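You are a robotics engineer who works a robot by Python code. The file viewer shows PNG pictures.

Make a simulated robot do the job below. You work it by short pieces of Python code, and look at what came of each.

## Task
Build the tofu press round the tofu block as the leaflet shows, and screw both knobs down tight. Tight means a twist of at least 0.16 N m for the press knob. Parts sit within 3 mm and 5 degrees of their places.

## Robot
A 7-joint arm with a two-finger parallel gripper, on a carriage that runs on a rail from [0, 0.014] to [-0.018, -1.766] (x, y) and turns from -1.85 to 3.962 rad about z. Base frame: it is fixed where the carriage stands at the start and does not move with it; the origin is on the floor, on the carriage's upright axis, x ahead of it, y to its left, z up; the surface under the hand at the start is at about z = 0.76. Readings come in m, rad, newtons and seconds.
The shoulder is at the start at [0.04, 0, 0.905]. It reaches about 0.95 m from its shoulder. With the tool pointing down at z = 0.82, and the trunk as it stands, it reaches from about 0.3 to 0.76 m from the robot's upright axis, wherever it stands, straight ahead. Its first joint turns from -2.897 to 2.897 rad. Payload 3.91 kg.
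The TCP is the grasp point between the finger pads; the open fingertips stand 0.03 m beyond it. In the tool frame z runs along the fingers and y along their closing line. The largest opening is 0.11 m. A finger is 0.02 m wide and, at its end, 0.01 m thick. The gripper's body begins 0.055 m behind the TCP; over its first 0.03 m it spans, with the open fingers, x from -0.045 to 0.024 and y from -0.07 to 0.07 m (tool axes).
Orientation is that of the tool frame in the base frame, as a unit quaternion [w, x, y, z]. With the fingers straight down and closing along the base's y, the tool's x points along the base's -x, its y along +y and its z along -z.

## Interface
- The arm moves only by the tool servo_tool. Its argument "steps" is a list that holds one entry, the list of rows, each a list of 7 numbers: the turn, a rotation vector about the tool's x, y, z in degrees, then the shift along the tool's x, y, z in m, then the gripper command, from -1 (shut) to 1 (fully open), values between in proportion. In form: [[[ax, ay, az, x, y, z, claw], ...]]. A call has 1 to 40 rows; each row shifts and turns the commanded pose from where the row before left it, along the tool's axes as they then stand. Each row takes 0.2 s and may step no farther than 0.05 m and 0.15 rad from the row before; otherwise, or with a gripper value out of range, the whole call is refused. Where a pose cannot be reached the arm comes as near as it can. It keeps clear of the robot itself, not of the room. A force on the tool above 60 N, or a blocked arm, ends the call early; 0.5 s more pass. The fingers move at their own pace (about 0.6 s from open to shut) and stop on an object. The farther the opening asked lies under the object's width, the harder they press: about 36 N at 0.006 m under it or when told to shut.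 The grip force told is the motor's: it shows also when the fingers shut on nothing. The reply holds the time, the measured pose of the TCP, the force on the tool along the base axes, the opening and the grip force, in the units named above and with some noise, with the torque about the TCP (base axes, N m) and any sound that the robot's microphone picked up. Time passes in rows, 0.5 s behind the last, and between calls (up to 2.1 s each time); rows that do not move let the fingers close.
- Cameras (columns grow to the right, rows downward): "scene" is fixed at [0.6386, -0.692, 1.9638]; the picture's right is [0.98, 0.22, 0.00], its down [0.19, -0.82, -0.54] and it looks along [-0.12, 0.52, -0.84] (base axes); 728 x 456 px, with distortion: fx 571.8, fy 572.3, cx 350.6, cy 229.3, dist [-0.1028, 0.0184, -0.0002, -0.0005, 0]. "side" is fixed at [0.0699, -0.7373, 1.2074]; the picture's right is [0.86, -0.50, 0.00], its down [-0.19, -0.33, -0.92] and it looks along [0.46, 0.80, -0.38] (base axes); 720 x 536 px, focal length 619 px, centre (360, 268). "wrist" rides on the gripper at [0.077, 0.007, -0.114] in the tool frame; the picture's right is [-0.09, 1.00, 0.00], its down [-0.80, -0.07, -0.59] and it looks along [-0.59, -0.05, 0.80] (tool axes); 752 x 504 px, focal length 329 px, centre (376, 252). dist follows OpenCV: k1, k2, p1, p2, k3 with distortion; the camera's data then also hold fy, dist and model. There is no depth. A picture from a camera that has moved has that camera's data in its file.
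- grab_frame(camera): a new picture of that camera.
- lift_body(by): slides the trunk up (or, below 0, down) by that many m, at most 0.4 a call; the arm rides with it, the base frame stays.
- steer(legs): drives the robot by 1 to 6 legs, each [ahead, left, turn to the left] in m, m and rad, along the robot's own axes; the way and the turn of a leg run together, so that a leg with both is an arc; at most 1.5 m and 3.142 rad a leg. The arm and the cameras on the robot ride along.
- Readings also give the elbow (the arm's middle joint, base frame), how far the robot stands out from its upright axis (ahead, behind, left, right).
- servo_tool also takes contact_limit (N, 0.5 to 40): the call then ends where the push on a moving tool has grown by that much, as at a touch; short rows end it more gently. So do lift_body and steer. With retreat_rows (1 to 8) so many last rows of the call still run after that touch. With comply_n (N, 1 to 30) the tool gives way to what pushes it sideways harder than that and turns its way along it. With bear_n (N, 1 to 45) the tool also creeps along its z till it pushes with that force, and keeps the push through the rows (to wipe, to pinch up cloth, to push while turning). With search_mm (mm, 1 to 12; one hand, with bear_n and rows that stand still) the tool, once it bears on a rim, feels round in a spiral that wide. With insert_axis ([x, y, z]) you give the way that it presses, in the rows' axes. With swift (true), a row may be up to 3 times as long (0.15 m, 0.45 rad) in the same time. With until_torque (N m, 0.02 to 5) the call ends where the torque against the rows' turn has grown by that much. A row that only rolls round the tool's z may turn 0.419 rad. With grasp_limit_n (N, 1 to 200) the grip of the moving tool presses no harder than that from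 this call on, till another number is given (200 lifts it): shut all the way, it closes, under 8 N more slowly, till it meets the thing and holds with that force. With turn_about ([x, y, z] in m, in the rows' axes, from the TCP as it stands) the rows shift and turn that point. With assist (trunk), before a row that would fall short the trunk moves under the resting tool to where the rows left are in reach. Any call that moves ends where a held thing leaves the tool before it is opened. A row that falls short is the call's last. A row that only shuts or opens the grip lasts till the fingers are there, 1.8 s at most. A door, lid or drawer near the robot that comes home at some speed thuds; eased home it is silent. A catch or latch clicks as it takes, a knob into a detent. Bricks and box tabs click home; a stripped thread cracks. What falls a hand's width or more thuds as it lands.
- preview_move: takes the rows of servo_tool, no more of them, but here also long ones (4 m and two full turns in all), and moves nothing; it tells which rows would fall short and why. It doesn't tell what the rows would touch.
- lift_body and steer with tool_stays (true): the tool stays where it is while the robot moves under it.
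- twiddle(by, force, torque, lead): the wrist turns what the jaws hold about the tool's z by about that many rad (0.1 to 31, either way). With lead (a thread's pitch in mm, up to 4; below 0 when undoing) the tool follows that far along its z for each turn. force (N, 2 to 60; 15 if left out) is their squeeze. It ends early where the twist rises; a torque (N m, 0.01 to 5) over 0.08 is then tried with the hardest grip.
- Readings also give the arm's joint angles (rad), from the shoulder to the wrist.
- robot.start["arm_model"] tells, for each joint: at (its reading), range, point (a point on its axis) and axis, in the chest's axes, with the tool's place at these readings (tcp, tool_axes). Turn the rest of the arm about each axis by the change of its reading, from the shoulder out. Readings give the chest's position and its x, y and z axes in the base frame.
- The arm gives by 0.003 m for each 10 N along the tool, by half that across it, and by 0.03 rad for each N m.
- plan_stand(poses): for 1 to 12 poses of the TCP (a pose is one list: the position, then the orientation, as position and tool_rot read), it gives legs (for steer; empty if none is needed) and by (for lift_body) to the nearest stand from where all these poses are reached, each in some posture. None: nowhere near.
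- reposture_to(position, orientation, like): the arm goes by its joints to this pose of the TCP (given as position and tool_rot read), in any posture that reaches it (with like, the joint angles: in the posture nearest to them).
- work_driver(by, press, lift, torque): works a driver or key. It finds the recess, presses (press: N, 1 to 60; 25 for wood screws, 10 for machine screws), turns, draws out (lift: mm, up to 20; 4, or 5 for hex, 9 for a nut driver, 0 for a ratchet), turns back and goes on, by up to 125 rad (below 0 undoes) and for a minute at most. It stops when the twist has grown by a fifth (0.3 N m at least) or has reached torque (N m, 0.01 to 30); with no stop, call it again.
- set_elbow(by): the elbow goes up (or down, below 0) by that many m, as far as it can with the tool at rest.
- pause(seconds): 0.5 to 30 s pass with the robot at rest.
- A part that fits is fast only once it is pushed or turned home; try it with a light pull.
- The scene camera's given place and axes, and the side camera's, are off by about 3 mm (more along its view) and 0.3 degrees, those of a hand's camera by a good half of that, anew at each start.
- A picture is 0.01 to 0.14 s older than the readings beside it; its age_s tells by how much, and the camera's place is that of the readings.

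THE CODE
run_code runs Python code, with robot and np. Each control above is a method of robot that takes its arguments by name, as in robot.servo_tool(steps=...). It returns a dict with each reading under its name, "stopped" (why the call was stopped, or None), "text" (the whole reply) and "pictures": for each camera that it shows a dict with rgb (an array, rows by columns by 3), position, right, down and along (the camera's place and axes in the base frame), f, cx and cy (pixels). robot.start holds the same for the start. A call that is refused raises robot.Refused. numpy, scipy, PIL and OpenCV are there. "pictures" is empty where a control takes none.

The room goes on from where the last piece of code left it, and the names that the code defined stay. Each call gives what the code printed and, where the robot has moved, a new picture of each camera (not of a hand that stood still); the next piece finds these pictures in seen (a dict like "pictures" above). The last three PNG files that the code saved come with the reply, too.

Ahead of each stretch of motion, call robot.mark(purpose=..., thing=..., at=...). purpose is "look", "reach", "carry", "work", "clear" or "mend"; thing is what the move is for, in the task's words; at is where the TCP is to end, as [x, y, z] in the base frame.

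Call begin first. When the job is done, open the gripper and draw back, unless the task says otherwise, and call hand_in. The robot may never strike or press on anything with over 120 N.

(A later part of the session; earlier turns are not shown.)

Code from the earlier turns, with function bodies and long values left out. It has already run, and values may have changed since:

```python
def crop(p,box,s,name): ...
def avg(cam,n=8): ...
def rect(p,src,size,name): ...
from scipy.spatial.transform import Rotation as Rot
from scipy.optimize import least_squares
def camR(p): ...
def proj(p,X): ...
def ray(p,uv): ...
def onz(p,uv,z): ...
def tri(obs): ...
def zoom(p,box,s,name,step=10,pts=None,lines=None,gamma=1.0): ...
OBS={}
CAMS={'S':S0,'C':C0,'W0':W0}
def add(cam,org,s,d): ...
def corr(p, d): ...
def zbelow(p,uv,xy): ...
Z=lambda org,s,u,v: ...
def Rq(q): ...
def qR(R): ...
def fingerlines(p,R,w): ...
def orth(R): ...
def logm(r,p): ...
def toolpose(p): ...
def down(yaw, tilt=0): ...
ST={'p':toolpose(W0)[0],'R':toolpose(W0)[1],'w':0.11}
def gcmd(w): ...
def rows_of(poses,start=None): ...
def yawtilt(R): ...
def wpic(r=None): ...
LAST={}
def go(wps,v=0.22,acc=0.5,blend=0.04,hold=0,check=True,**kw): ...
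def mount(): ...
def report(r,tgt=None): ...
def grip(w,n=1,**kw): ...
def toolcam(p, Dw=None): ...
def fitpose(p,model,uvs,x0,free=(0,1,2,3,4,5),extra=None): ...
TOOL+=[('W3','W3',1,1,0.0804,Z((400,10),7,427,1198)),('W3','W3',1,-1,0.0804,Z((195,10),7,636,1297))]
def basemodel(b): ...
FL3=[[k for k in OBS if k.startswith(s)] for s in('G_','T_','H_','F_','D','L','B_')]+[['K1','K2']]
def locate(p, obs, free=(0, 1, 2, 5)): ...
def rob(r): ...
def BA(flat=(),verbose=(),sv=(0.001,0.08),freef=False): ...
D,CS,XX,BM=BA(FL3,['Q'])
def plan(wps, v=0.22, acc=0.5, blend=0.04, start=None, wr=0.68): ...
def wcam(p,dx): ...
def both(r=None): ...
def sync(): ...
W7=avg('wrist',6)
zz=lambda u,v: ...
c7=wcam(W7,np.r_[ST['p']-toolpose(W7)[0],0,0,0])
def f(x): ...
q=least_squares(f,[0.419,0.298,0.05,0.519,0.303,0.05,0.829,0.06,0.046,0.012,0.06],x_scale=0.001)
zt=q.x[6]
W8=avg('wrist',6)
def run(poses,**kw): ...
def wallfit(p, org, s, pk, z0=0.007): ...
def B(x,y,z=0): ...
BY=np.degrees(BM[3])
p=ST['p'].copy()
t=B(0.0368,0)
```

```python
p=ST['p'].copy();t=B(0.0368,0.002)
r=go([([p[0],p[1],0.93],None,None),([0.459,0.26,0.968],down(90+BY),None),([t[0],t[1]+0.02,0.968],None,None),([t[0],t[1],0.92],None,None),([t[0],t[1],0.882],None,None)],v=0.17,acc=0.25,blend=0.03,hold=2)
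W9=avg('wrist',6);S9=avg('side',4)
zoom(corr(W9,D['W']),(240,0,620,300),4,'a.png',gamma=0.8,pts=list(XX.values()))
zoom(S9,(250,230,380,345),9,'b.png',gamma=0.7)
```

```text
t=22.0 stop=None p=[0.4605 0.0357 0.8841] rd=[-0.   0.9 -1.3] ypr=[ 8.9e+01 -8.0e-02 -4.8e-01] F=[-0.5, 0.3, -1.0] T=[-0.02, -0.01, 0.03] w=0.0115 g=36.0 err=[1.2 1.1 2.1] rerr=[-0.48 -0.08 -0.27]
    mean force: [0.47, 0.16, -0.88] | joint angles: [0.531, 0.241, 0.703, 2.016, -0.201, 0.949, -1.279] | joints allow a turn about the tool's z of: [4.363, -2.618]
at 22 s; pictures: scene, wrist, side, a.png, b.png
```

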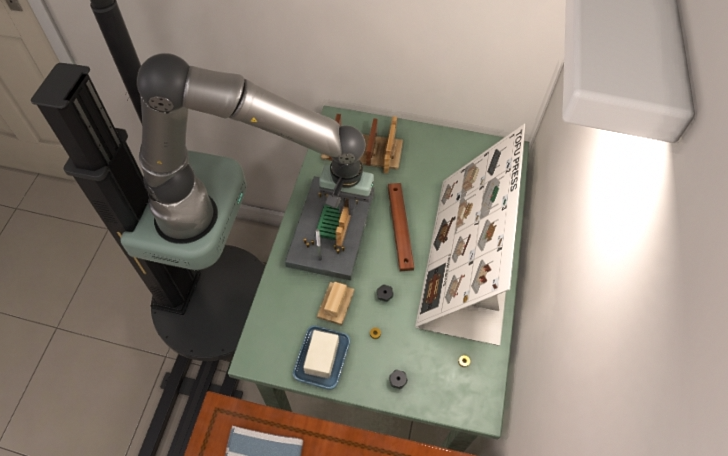

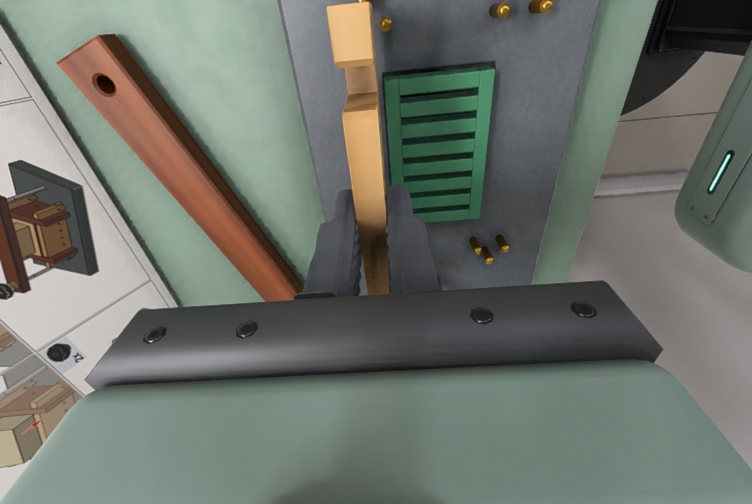

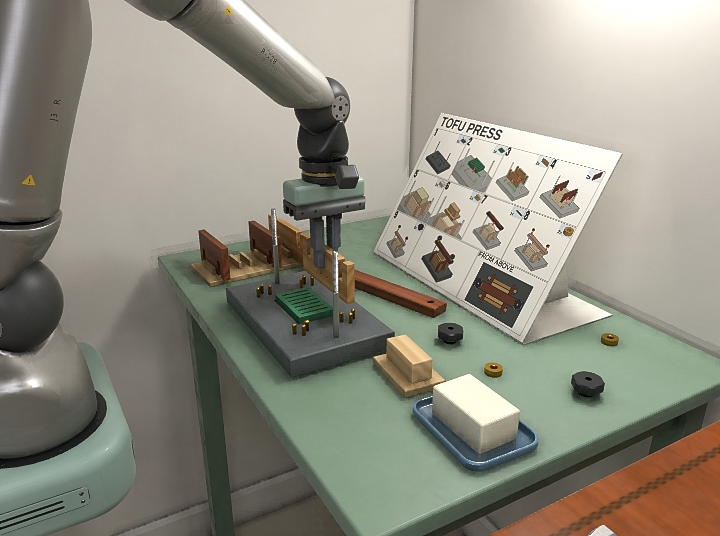

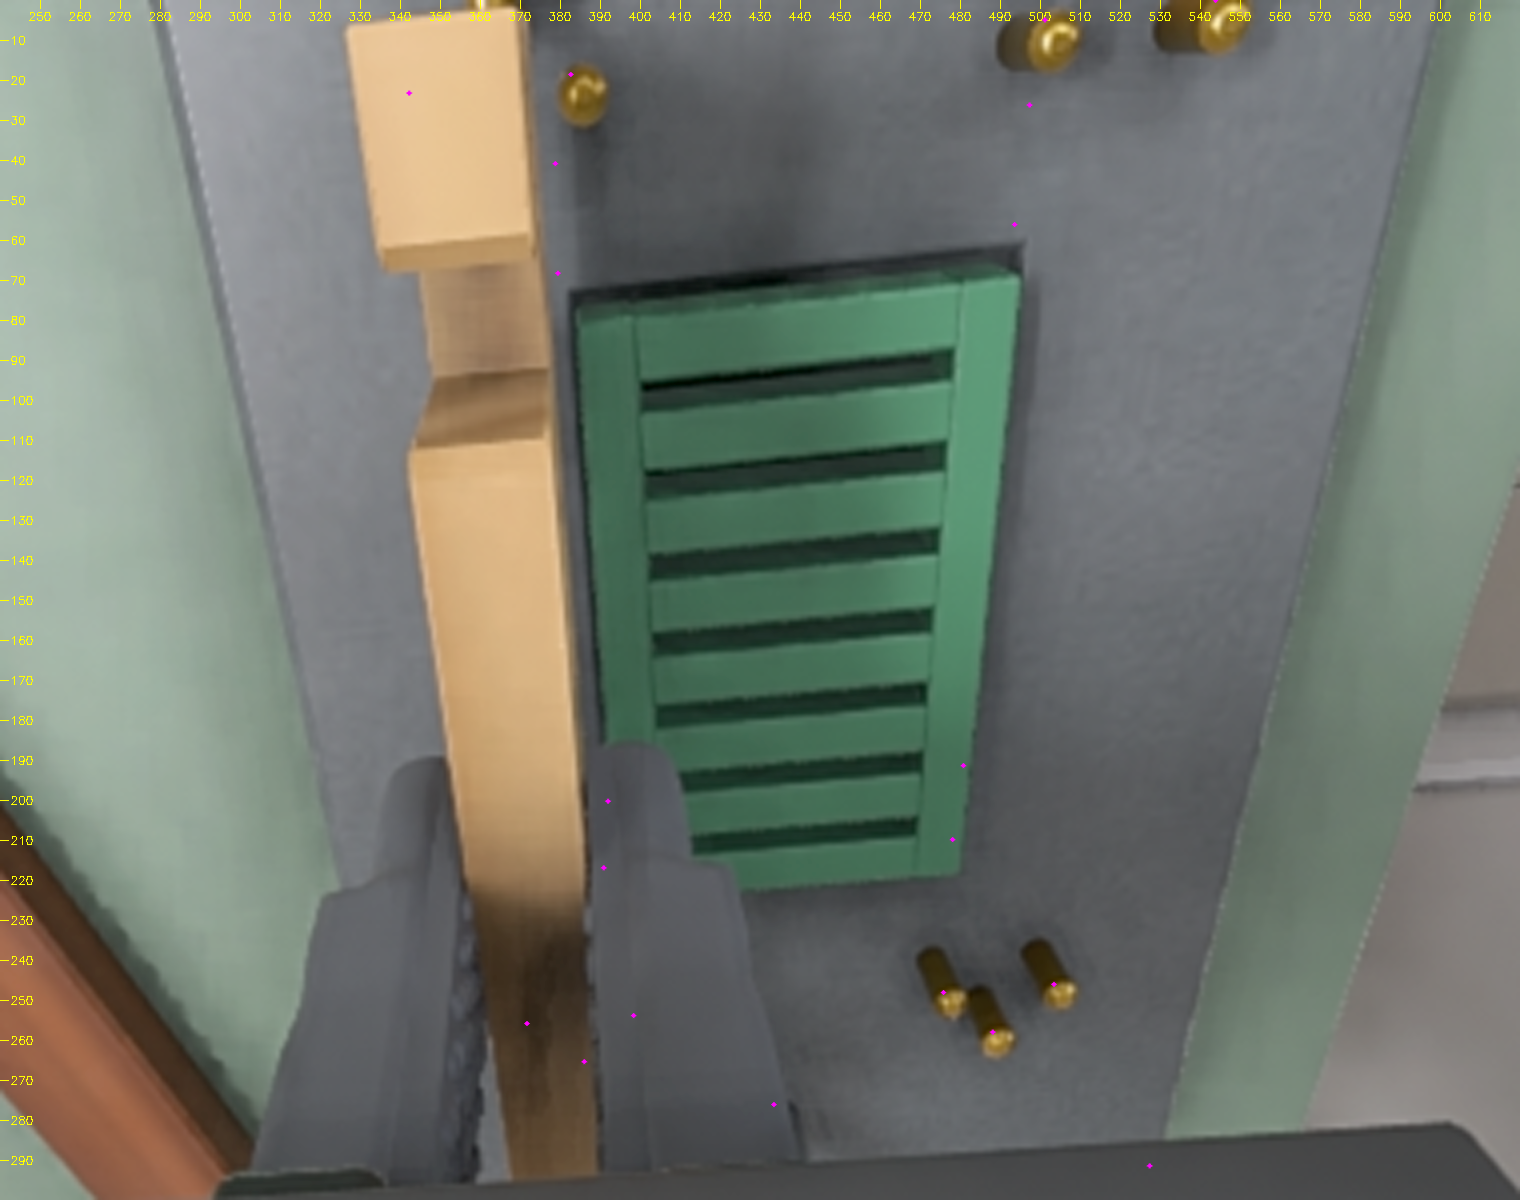

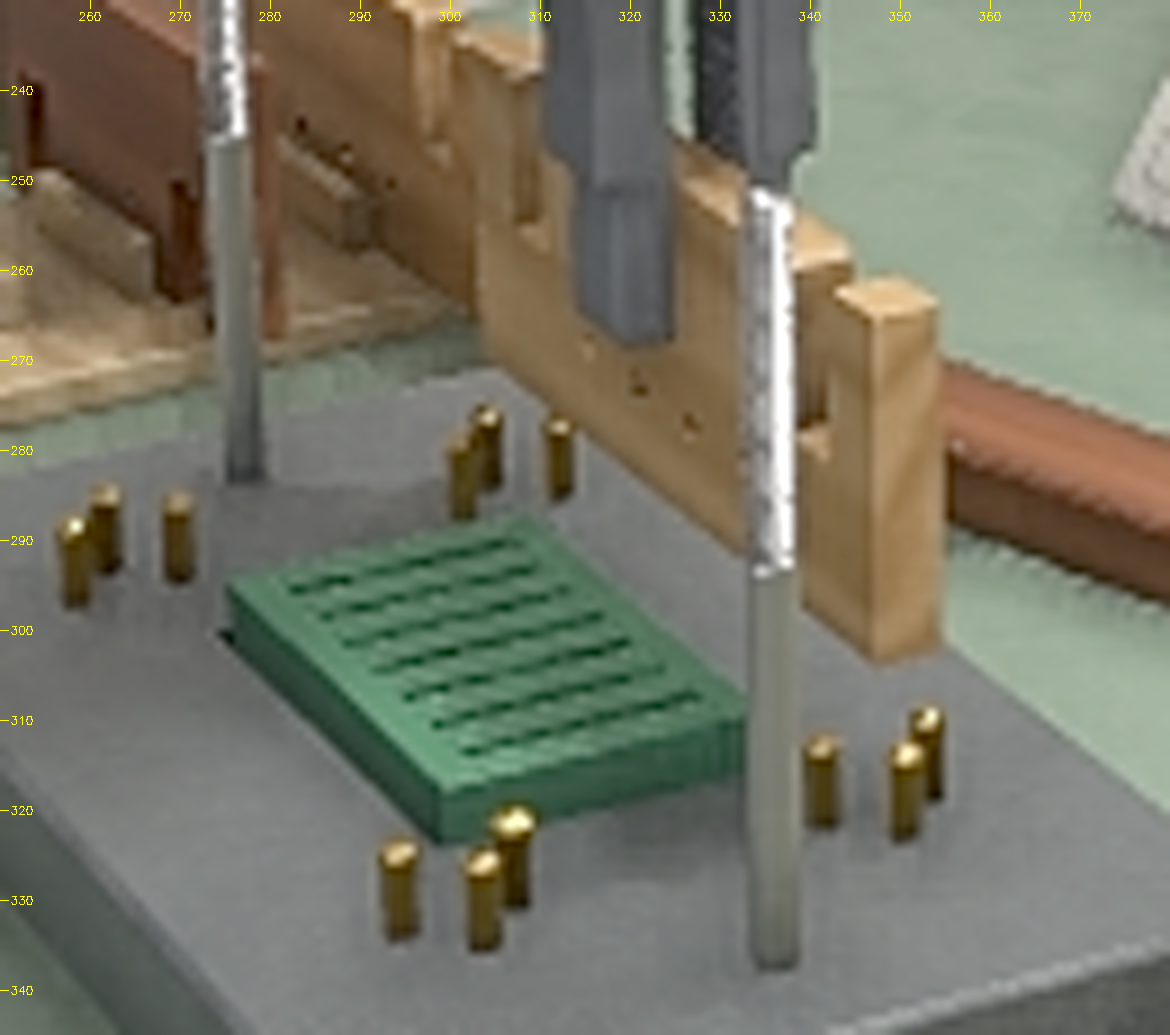

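```python
CAMS['W9']=W9
add('W9',(240,0),4,dict(g_nRi=(583,94),g_nLi=(1057,43),g_nLo=(1228,24),g_fLi=(953,1003),g_fLe=(998,1043),g_fLo=(1062,995),r_nR=(569,291),r_nL=(1025,241)))
TOOL=[t for t in TOOL]
D,CS,XX,BM=BA(FL3,['g_nR','g_fL'],sv=(0.0013,0.12));BY=np.degrees(BM[3])
obs=lambda c:[(k,uv) for k in OBS for cc,uv in OBS[k] if cc==c and k[:2] in('g_','r_','pn','pf')]
dx=locate(W9,obs('W9'))
def truepose(p,dx):
    tp,tR=toolpose(p);return tp+dx[:3],Rot.from_rotvec(dx[3:])*tR
def inB(X): return Rot.from_euler('z',-BM[3]).apply(np.array(X)-BM[:3])
def wallfit(p,org,s,pk,z0=0.006):
    T=toolcam(p);U=[Z(org,s,*a) for a in pk];h=0.0059
    def f(x):
        R=Rot.from_euler('z',x[3]);r=[]
        for (l,sy),uv in zip([(l,sy) for l in(.075,.0614,.0443,x[4]) for sy in(-1,1)],U):
            r+=list(proj(T,R.apply([l,sy*h,0])+x[:3])[0]-uv)
        return r+[(x[2]-z0)/0.002]
    q=least_squares(f,[0,0,z0,0,-0.03],x_scale=0.001);print('wall in tool',(q.x[:3]*1000).round(1),np.degrees(q.x[3]).round(2),q.fun.round(1));return q.x
hw=wallfit(W8,(300,0),5,[(130,33),(347,8),(168,311),(360,291),(214,602),(390,588),(338,1470),(447,1466)])
tp,tR=truepose(W9,dx)
for l in(.075,-.075): print('bottom end',(inB(tp+tR.apply(Rot.from_euler('z',hw[3]).apply([l,0,0.0595])+hw[:3]))*1000).round(1))
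L=[]
for l in(.075,-.075):
    for sy in(-1,1): L.append([tp+tR.apply(Rot.from_euler('z',hw[3]).apply([l,sy*.006,z])+hw[:3]) for z in(0,0.0595)])
L+=[(L[0][1],L[1][1]),(L[1][1],L[3][1]),(L[0][0],L[1][0])]
zoom(corr(S9,D['S']),(290,225,370,330),10,'b.png',gamma=0.7,lines=L,pts=[XX[k] for k in XX if k[:2]=='g_'])
```

```text
it 6 cost 123.2 pad [-0.51 -0.87] df -0.0 sdW [0.26 0.51 0.69] time 3
S [-1.1 -1.   0.4] [ 0.13 -0.16 -0.02]
C [-0.6  0.1 -0.4] [ 0.34  0.12 -0.14]
W [ 0.7 -1.2  4.3] [ 0.03 -0.08 -0.08]
W0 [-0.   0.6 -1.4] [0.05 0.14 0.07]
W1 [ 0.7  1.9 -1. ] [ 0.02 -0.01  0.02]
W3 [-1.2 -0.6  1.3] [ 0.01 -0.11 -0.01]
W2 [-0. -0.  0.] [-0.  0. -0.]
W4 [-0.3  0.8  1.2] [-0.09  0.02  0.02]
W5 [ 0.6 -1.3  0.1] [-0.08 -0.05 -0.01]
W9 [ 0.9 -1.5 -0.5] [ 0.02 -0.01  0.04]
base [0.4221 0.0338 0.7916] -0.7 [ 36.8   9.5  68.6  78.3  14.9 104.8 127.6  30.6  46.7  78.5 128.8]
g_nRo [ 0.4676 -0.0354  0.8065] [('S', [-0.2, 0.4]), ('W0', [0.5, 0.4]), ('C', [0.1, -0.2]), ('W3', [-0.1, 0.3]), ('W4', [-0.3, 0.4]), ('W5', [0.0, 0.3])]
g_nRi [ 0.4485 -0.0352  0.8065] [('S', [-0.1, 0.2]), ('W0', [0.4, -0.3]), ('C', [-0.1, -0.1]), ('W3', [0.2, 0.2]), ('W4', [0.4, -0.3]), ('W9', [0.2, 0.4])]
g_nRe [ 0.458  -0.0449  0.8065] [('S', [-0.3, 0.4]), ('W0', [-0.1, 0.5]), ('C', [0.2, 0.3]), ('W3', [0.1, 0.3]), ('W4', [0.0, -0.0])]
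g_fLo [0.3765 0.103  0.8065] [('S', [0.0, -0.0]), ('W3', [0.3, 0.5]), ('W4', [-0.2, 0.3]), ('W5', [-0.3, 0.6]), ('W9', [-0.2, 0.1])]
g_fLi [0.3956 0.1028 0.8065] [('S', [-0.1, 0.5]), ('W0', [-0.1, 0.0]), ('C', [0.1, 0.5]), ('W3', [0.3, -0.1]), ('W4', [-0.3, -0.3]), ('W5', [0.3, -0.4]), ('W9', [-0.5, 0.1])]
g_fLe [0.3862 0.1126 0.8065] [('S', [0.1, 0.4]), ('W0', [0.2, -0.6]), ('W3', [0.3, 0.3]), ('W4', [0.1, 0.1]), ('W5', [-0.3, 0.3]), ('W9', [0.5, -0.0])]
locate d= [ 0.9 -1.5 -0.5] [ 0.03 -0.01  0.04] rms 0.27 -> [0.4614 0.0342 0.8836] [89.03 -0.09 -0.45]
wall in tool [ 1.9 -0.7  4.7] 0.33 [ 0.5 -0.2 -0.9  0.4  0.6 -0.2  0.8  0.1 -0.5 -0.1 -0.7 -0.3 -1.2  0.4
  1.5 -0.3 -0.7]
bottom end [ 39.3 -76.5  28.4]
bottom end [40.9 73.5 27.3]
at 22 s; pictures: b.png
```

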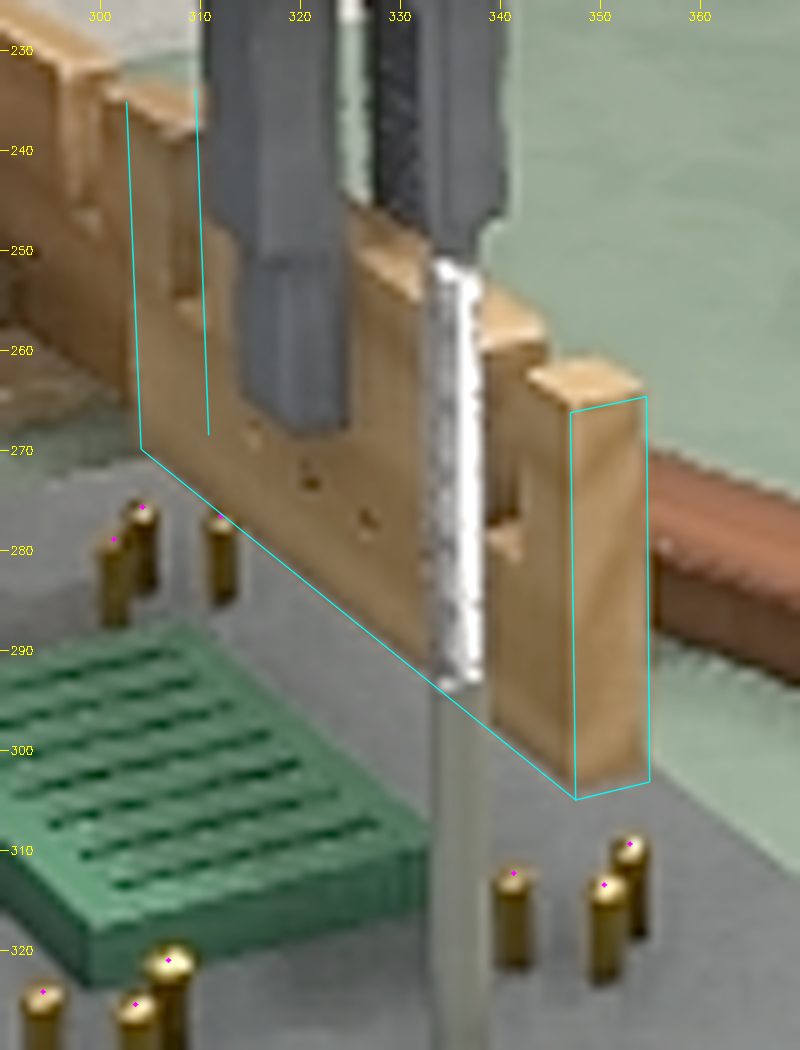

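```python
def setp(p,dx):
    tp,tR=truepose(p,dx);ST.update(p=tp,R=tR)
def toolfor(Xobj,Rtool,inhand): return np.array(Xobj)-Rtool.apply(inhand)
setp(W9,dx)
Rt=Rot.from_euler('x',0.15,degrees=True)*down(90+BY)
ih=np.array([0.0019,0,0.0047+0.0595])
r=go([(toolfor(B(0.0368,0,0.019),Rt,ih),Rt,None),(toolfor(B(0.0368,0,-0.003),Rt,ih),None,None)],v=0.022,acc=0.1,blend=0.002,contact_limit=7)
W10=avg('wrist',6);S10=avg('side',4)
zoom(corr(W10,D['W']),(240,0,620,300),3,'a.png',gamma=0.8,pts=[XX[k] for k in XX if k[:2]=='g_'])
zoom(S10,(250,230,380,345),8,'b.png',gamma=0.7)
```

```text
t=23.9 stop=stopped in row 7: the force on the tool changed by as much as was asked; the commanded pose now lies on the row's line, as far along as the tool got p=[0.4578 0.0347 0.8684] rd=[-0.4  1.1 -1.5] ypr=[ 8.906e+01  6.000e-02 -1.500e-01] F=[0.8, 0.2, -0.5] T=[0.0, -0.02, 0.01] w=0.0115 g=36.1 err=[-1.1 -0.4 15.6] rerr=[-0.3   0.06 -0.24]
    joint angles: [0.525, 0.258, 0.695, 2.044, -0.211, 0.908, -1.269] | joints allow a turn about the tool's z of: [4.538, -2.618] | stopped in row 7: the force on the tool changed by as much as was asked; the commanded pose now lies on the row's line, as far along as the tool got
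at 24 s; pictures: scene, wrist, side, a.png, b.png
```

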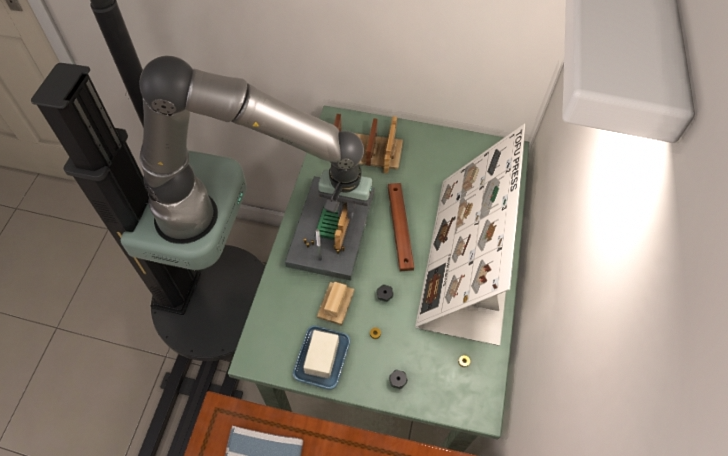

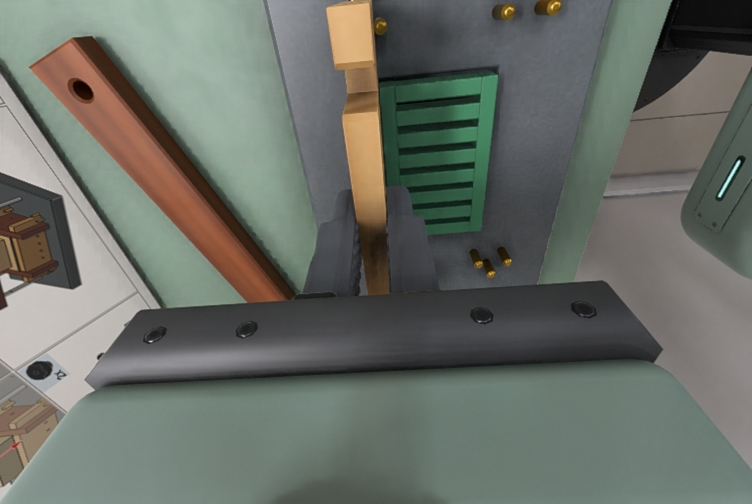

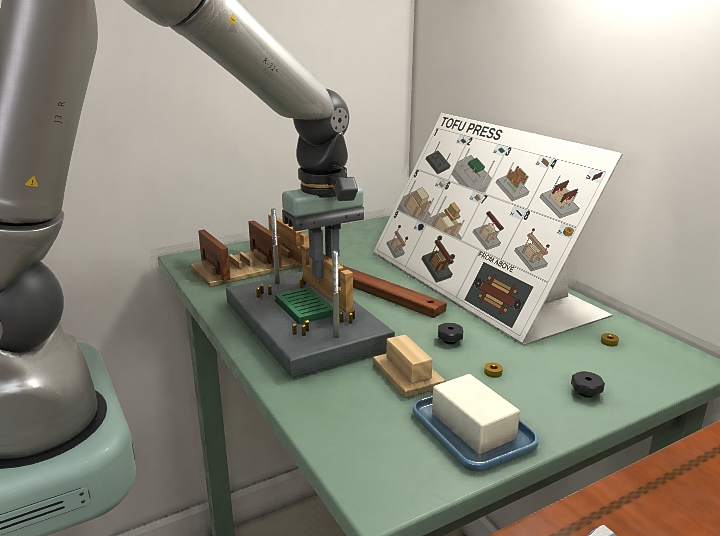

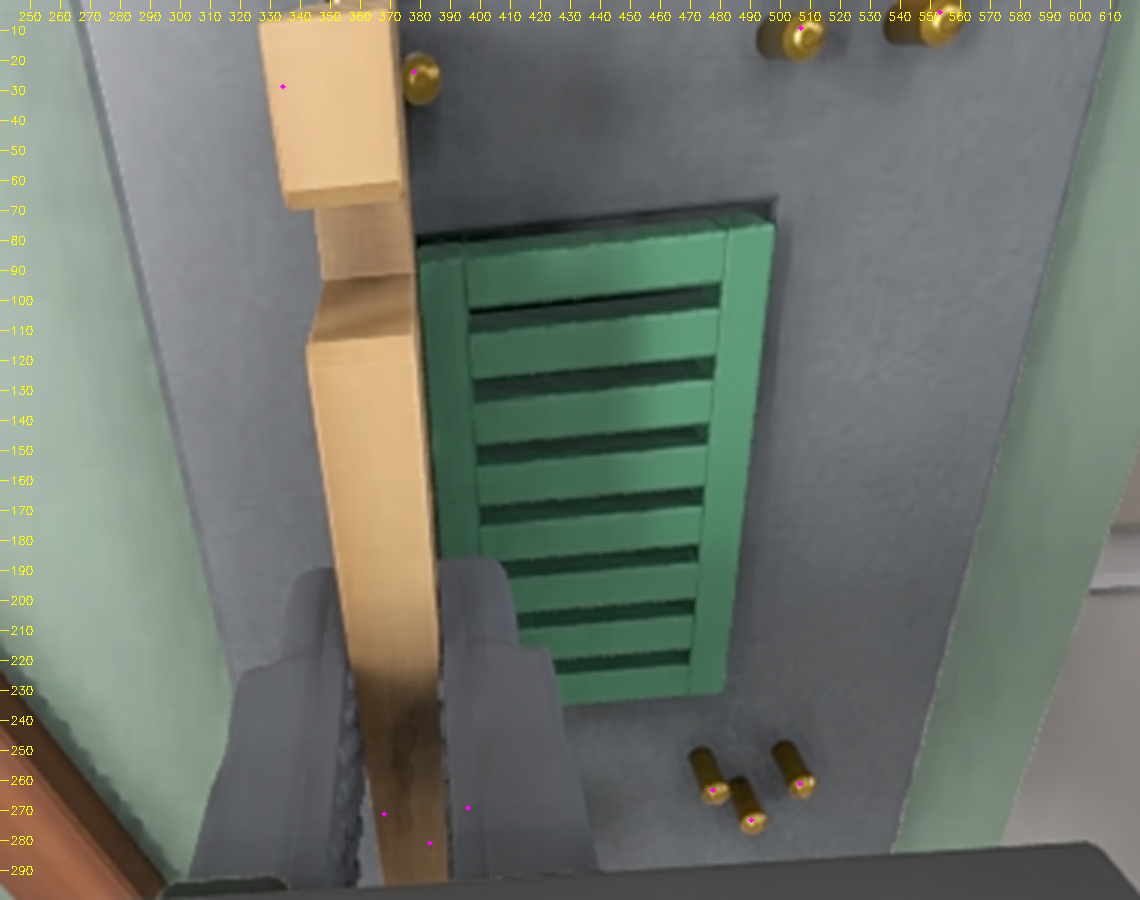

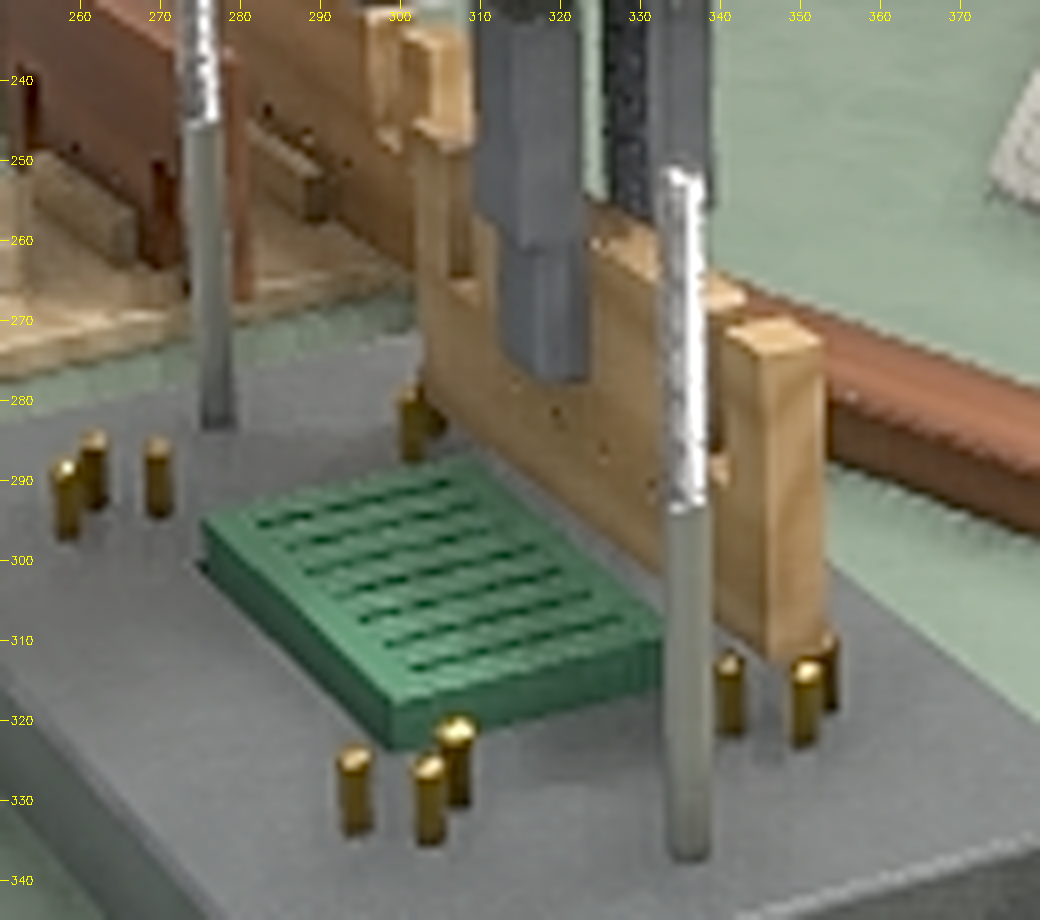

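```python
dx=locate(W10,[(k,Z((240,0),3,*uv)) for k,uv in dict(g_nRi=(421,79),g_nLi=(806,39),g_nLo=(946,22),g_fLi=(716,793),g_fLe=(753,822),g_fLo=(803,785),r_nL=(779,194)).items()])
zoom(W10,(315,0,405,130),9,'a.png',gamma=0.9)
zoom(W9,(315,0,405,130),9,'b.png',gamma=0.9)
tp,tR=truepose(W10,dx)
for l in(.075,-.075): print('bottom end',(inB(tp+tR.apply(np.array([l,0,0])+ih))*1000).round(1))
L=[]
for l in(.075,-.075):
    for sy in(-1,1): L.append([tp+tR.apply(np.array([l,sy*.006,z])+ih) for z in(-0.0595,0)])
L+=[(L[0][1],L[1][1]),(L[1][1],L[3][1]),(L[0][0],L[1][0])]
zoom(corr(S10,D['S']),(290,235,370,330),11,'c.png',gamma=0.7,lines=L)
```

```text
locate d= [ 0.9 -1.1  0.4] [ 0.07 -0.02  0.07] rms 0.37 -> [0.4587 0.0336 0.8688] [ 8.913e+01  4.000e-02 -8.000e-02]
bottom end [ 36.4 -76.8  13.1]
bottom end [36.8 73.2 12.9]
at 24 s; pictures: a.png, b.png, c.png
```

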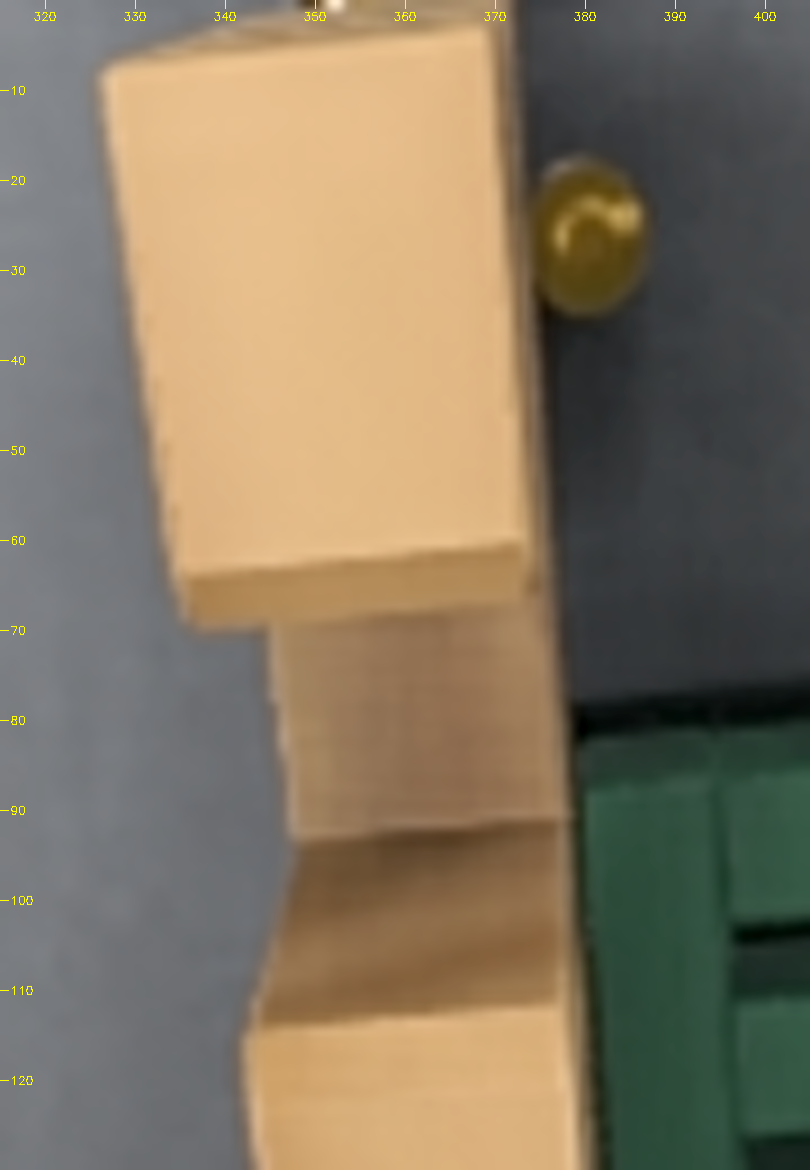

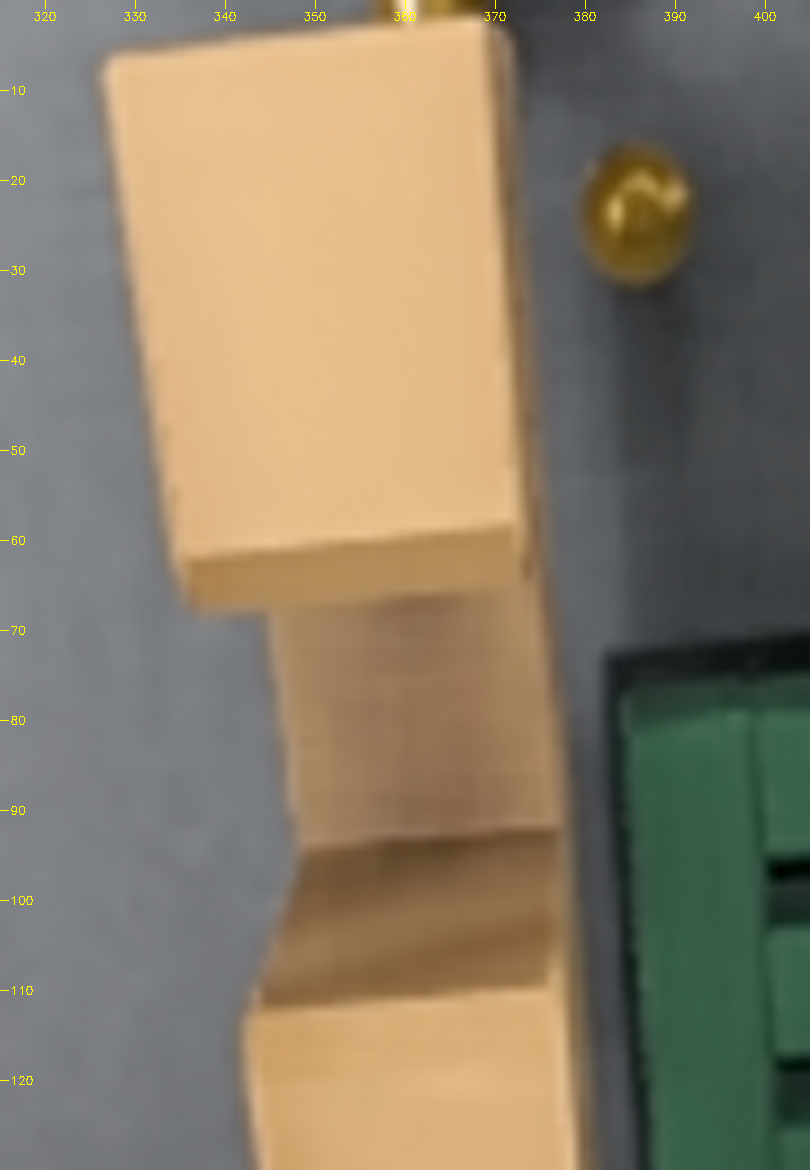

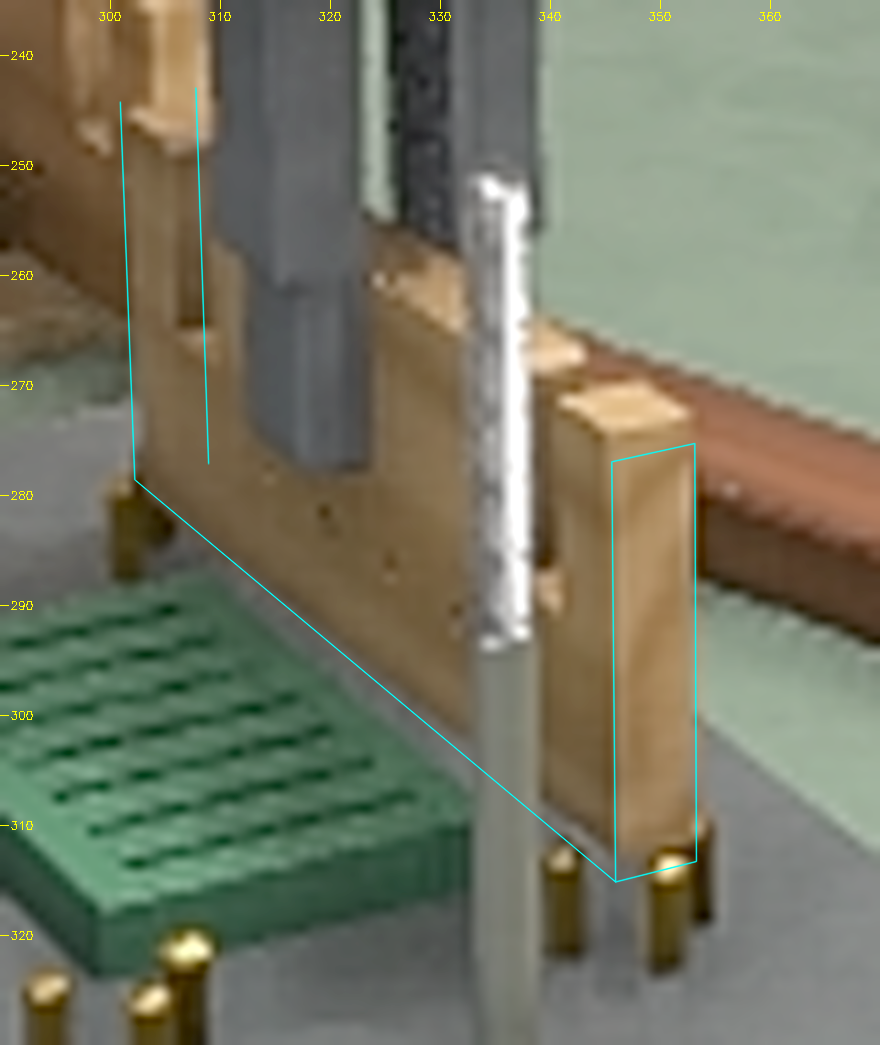

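```python
Tc=toolcam(W9)
m=np.array([[l,sy*.0057,z] for l,z in((.075,0),(.0614,0),(.0462,.03),(.0462,.002)) for sy in(-1,1)])
u9=np.array([Z((315,0),9,*a) for a in((103,60),(487,20),(175,561),(521,524),(300,851),(560,827),(250,1008),(548,986))])
u10=np.array([Z((315,0),9,*a) for a in((101,75),(486,27),(176,580),(521,541),(296,841),(560,820),(246,1030),(558,1005))])
X9=m+[0.0019,-0.0005,0.0047];d=u10-u9
for zc in(0.012,0.018,0.024):
    c=np.array([0,0,zc])
    q=least_squares(lambda x:(proj(Tc,Rot.from_euler('y',x[0]).apply(X9-c)+c+[x[1],0,0])-proj(Tc,X9)-d)[:,1],[0,0],x_scale=0.001)
    print(zc,np.degrees(q.x[0]).round(2),(q.x[1]*1000).round(2),q.fun.round(1))
c=np.array([0,0,0.018]);q=least_squares(lambda x:(proj(Tc,Rot.from_euler('y',x[0]).apply(X9-c)+c+[x[1],0,0])-proj(Tc,X9)-d)[:,1],[0,0],x_scale=0.001)
Rih=Rot.from_euler('y',q.x[0]);ih2=Rih.apply(ih-c)+c+[q.x[1],0,0];print(ih2)
for l in(.075,-.075): print('bottom end',(inB(tp+tR.apply(Rih.apply([l,0,0])+ih2))*1000).round(1))
```

```text
0.012 1.92 -0.04 [-0.2  0.6  0.   0.2  0.1 -0.3 -0.4 -0.1]
0.018 1.92 0.17 [-0.2  0.6  0.   0.2  0.1 -0.3 -0.5 -0.1]
0.024 1.92 0.37 [-0.2  0.6  0.   0.2  0.1 -0.3 -0.5 -0.1]
[0.0036138  0.         0.06411026]
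bottom end [ 36.4 -78.4  15.7]
bottom end [36.8 71.5 10.5]
at 24 s; pictures: none, as the robot has not moved
```

```python
setp(W10,dx)
robot.mark(purpose='mend',thing='first light side wall',at=[float(v) for v in B(0.0368,0.002,0.065)])
r=go([(ST['p']+(B(0.0002,0.0042)-B(0,0)),None,None)],v=0.008,acc=0.05,contact_limit=2.5,hold=1)
W11=avg('wrist',6)
zoom(corr(W11,D['W']),(240,0,620,300),3,'a.png',gamma=0.8,pts=[XX[k] for k in XX if k[:2]=='g_'])
```

```text
t=25.0 stop=None p=[0.4572 0.0388 0.8685] rd=[-1.9  0.9 -1.6] ypr=[89.01  0.12  0.3 ] F=[0.0, -0.5, 0.0] T=[-0.01, -0.03, -0.02] w=0.0115 g=36.2 err=[-1.8  1.  -0.3] rerr=[ 0.38  0.09 -0.12]
    joint angles: [0.522, 0.26, 0.698, 2.046, -0.204, 0.904, -1.269] | joints allow a turn about the tool's z of: [4.538, -2.618]
at 25 s; pictures: scene, wrist, side, a.png
```

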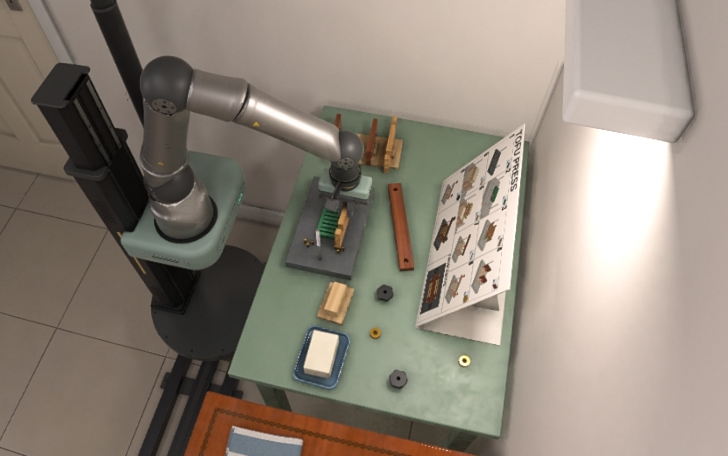

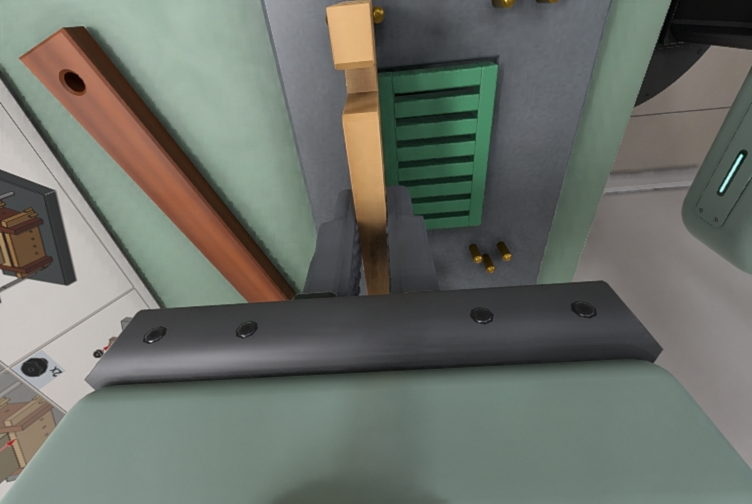

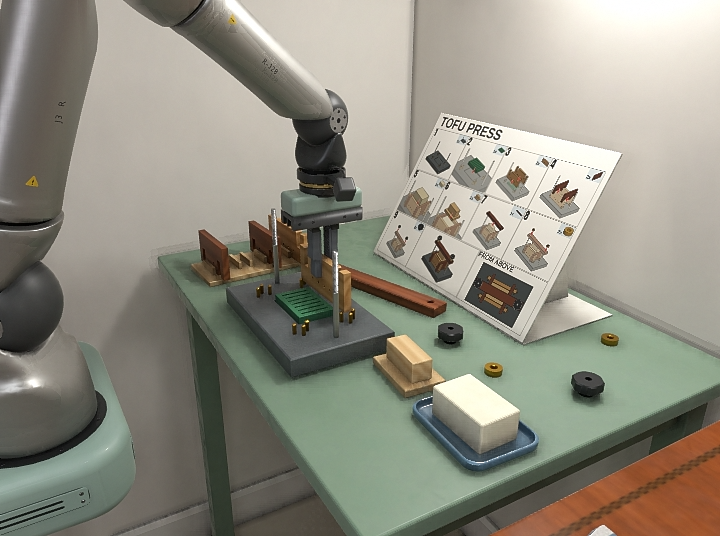

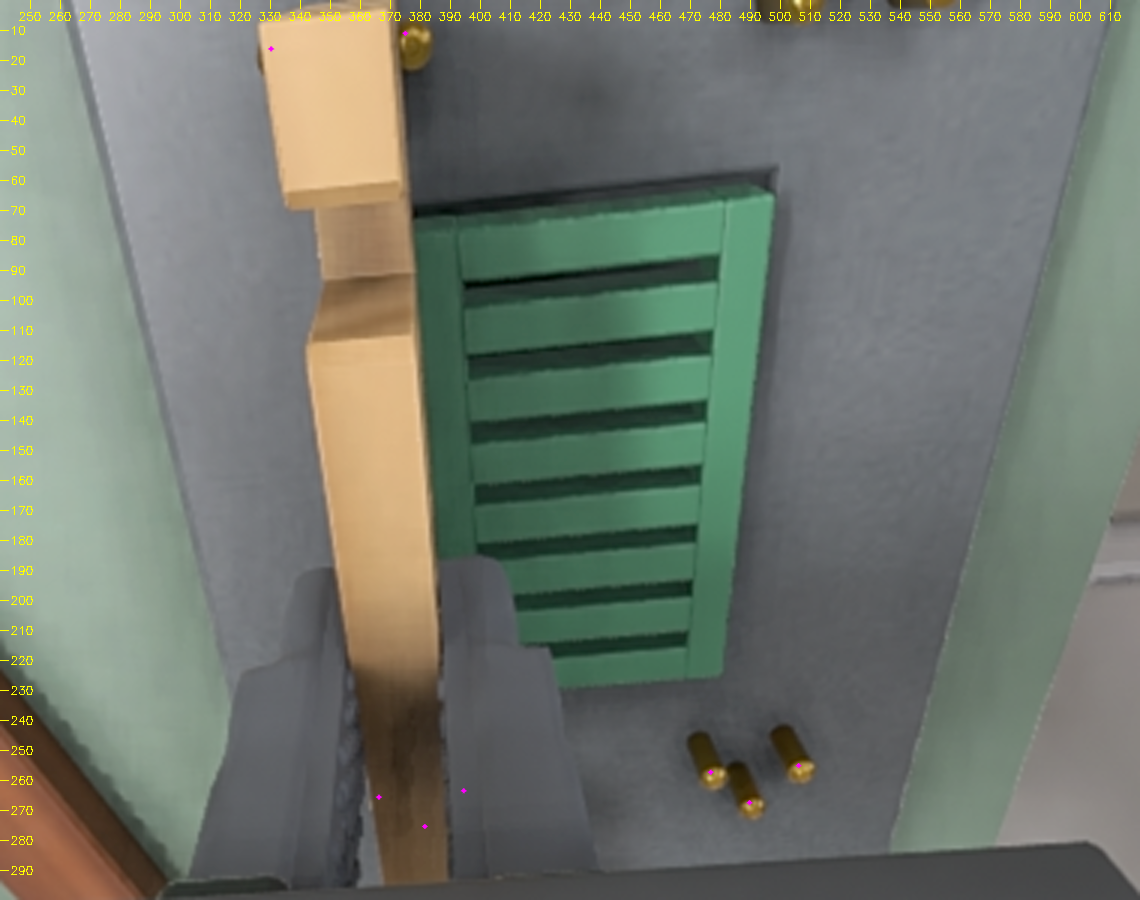

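```python
dx=locate(W11,[(k,Z((240,0),3,*uv)) for k,uv in dict(g_nRi=(413,45),g_fLi=(714,777),g_fLe=(752,806),g_fLo=(802,770),r_nL=(779,163)).items()])
tp,tR=truepose(W11,dx)
for l in(.075,-.075): print('bottom end',(inB(tp+tR.apply(Rih.apply([l,0,0])+ih2))*1000).round(1))
print(LAST['r']['text'])
```

```text
locate d= [ 0.9 -1.3 -0. ] [ 0.05 -0.02  0.02] rms 0.4 -> [0.4581 0.0375 0.8685] [89.03  0.1   0.35]
bottom end [ 35.5 -74.1  14.8]
bottom end [36.2 75.8 10.7]
clock: 25.0
position: [0.4553, 0.0397, 0.8669]
tool_rot: [0.001, -0.701, 0.713, 0.002]
contact_force: [0.0, -0.5, 0.0]
ft_torque: [-0.01, -0.03, -0.02]
gripper_width: 0.0115
grasp_force: 36.2
joint angles: [0.522, 0.26, 0.698, 2.046, -0.204, 0.904, -1.269]
elbow: [0.1609, -0.0421, 1.2604]
joints allow a turn about the tool's z of: [4.538, -2.618]
trunk travel left (down, up): [-0.351, 0.239]
robot x, y, heading: [0.0009, -0.0009, 0.003]
stands out: [0.513, 0.209, 0.243, 1.977]
chest position: [0.0002, 0.0002, 0.9052]
chest axes: [[1.0, 0.0, 0.0], [0.0, 1.0, 0.0], [0.0, 0.0, 1.0]]
at 25 s; pictures: none, as the robot has not moved
```

```python
setp(W11,dx)
robot.mark(purpose='carry',thing='first light side wall',at=[float(v) for v in B(0.0368,0.002,0.064)])
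Rt=down(90+BY)*Rih.inv()
r=go([(toolfor(B(0.0368,0.0004,0.009),Rt,ih2),Rt,None),(toolfor(B(0.0368,0.0002,-0.003),Rt,ih2),None,None)],v=0.015,acc=0.1,blend=0.001,contact_limit=8)
W12=avg('wrist',6);S12=avg('side',4)
zoom(corr(W12,D['W']),(240,0,620,300),3,'a.png',gamma=0.8,pts=[XX[k] for k in XX if k[:2]=='g_'])
zoom(S12,(250,230,380,345),8,'b.png',gamma=0.7)
```

```text
t=26.7 stop=None p=[0.4575 0.0386 0.8546] rd=[ 0.1 -0.5 -0.8] ypr=[8.961e+01 3.000e-02 1.920e+00] F=[-0.1, -0.1, 6.8] T=[0.12, 0.01, 0.04] w=0.0115 g=36.5 err=[-1.4  3.6  1.8] rerr=[-0.01  0.04  0.31]
    joint angles: [0.532, 0.284, 0.695, 2.063, -0.197, 0.86, -1.293] | joints allow a turn about the tool's z of: [4.538, -2.618]
at 27 s; pictures: scene, wrist, side, a.png, b.png
```

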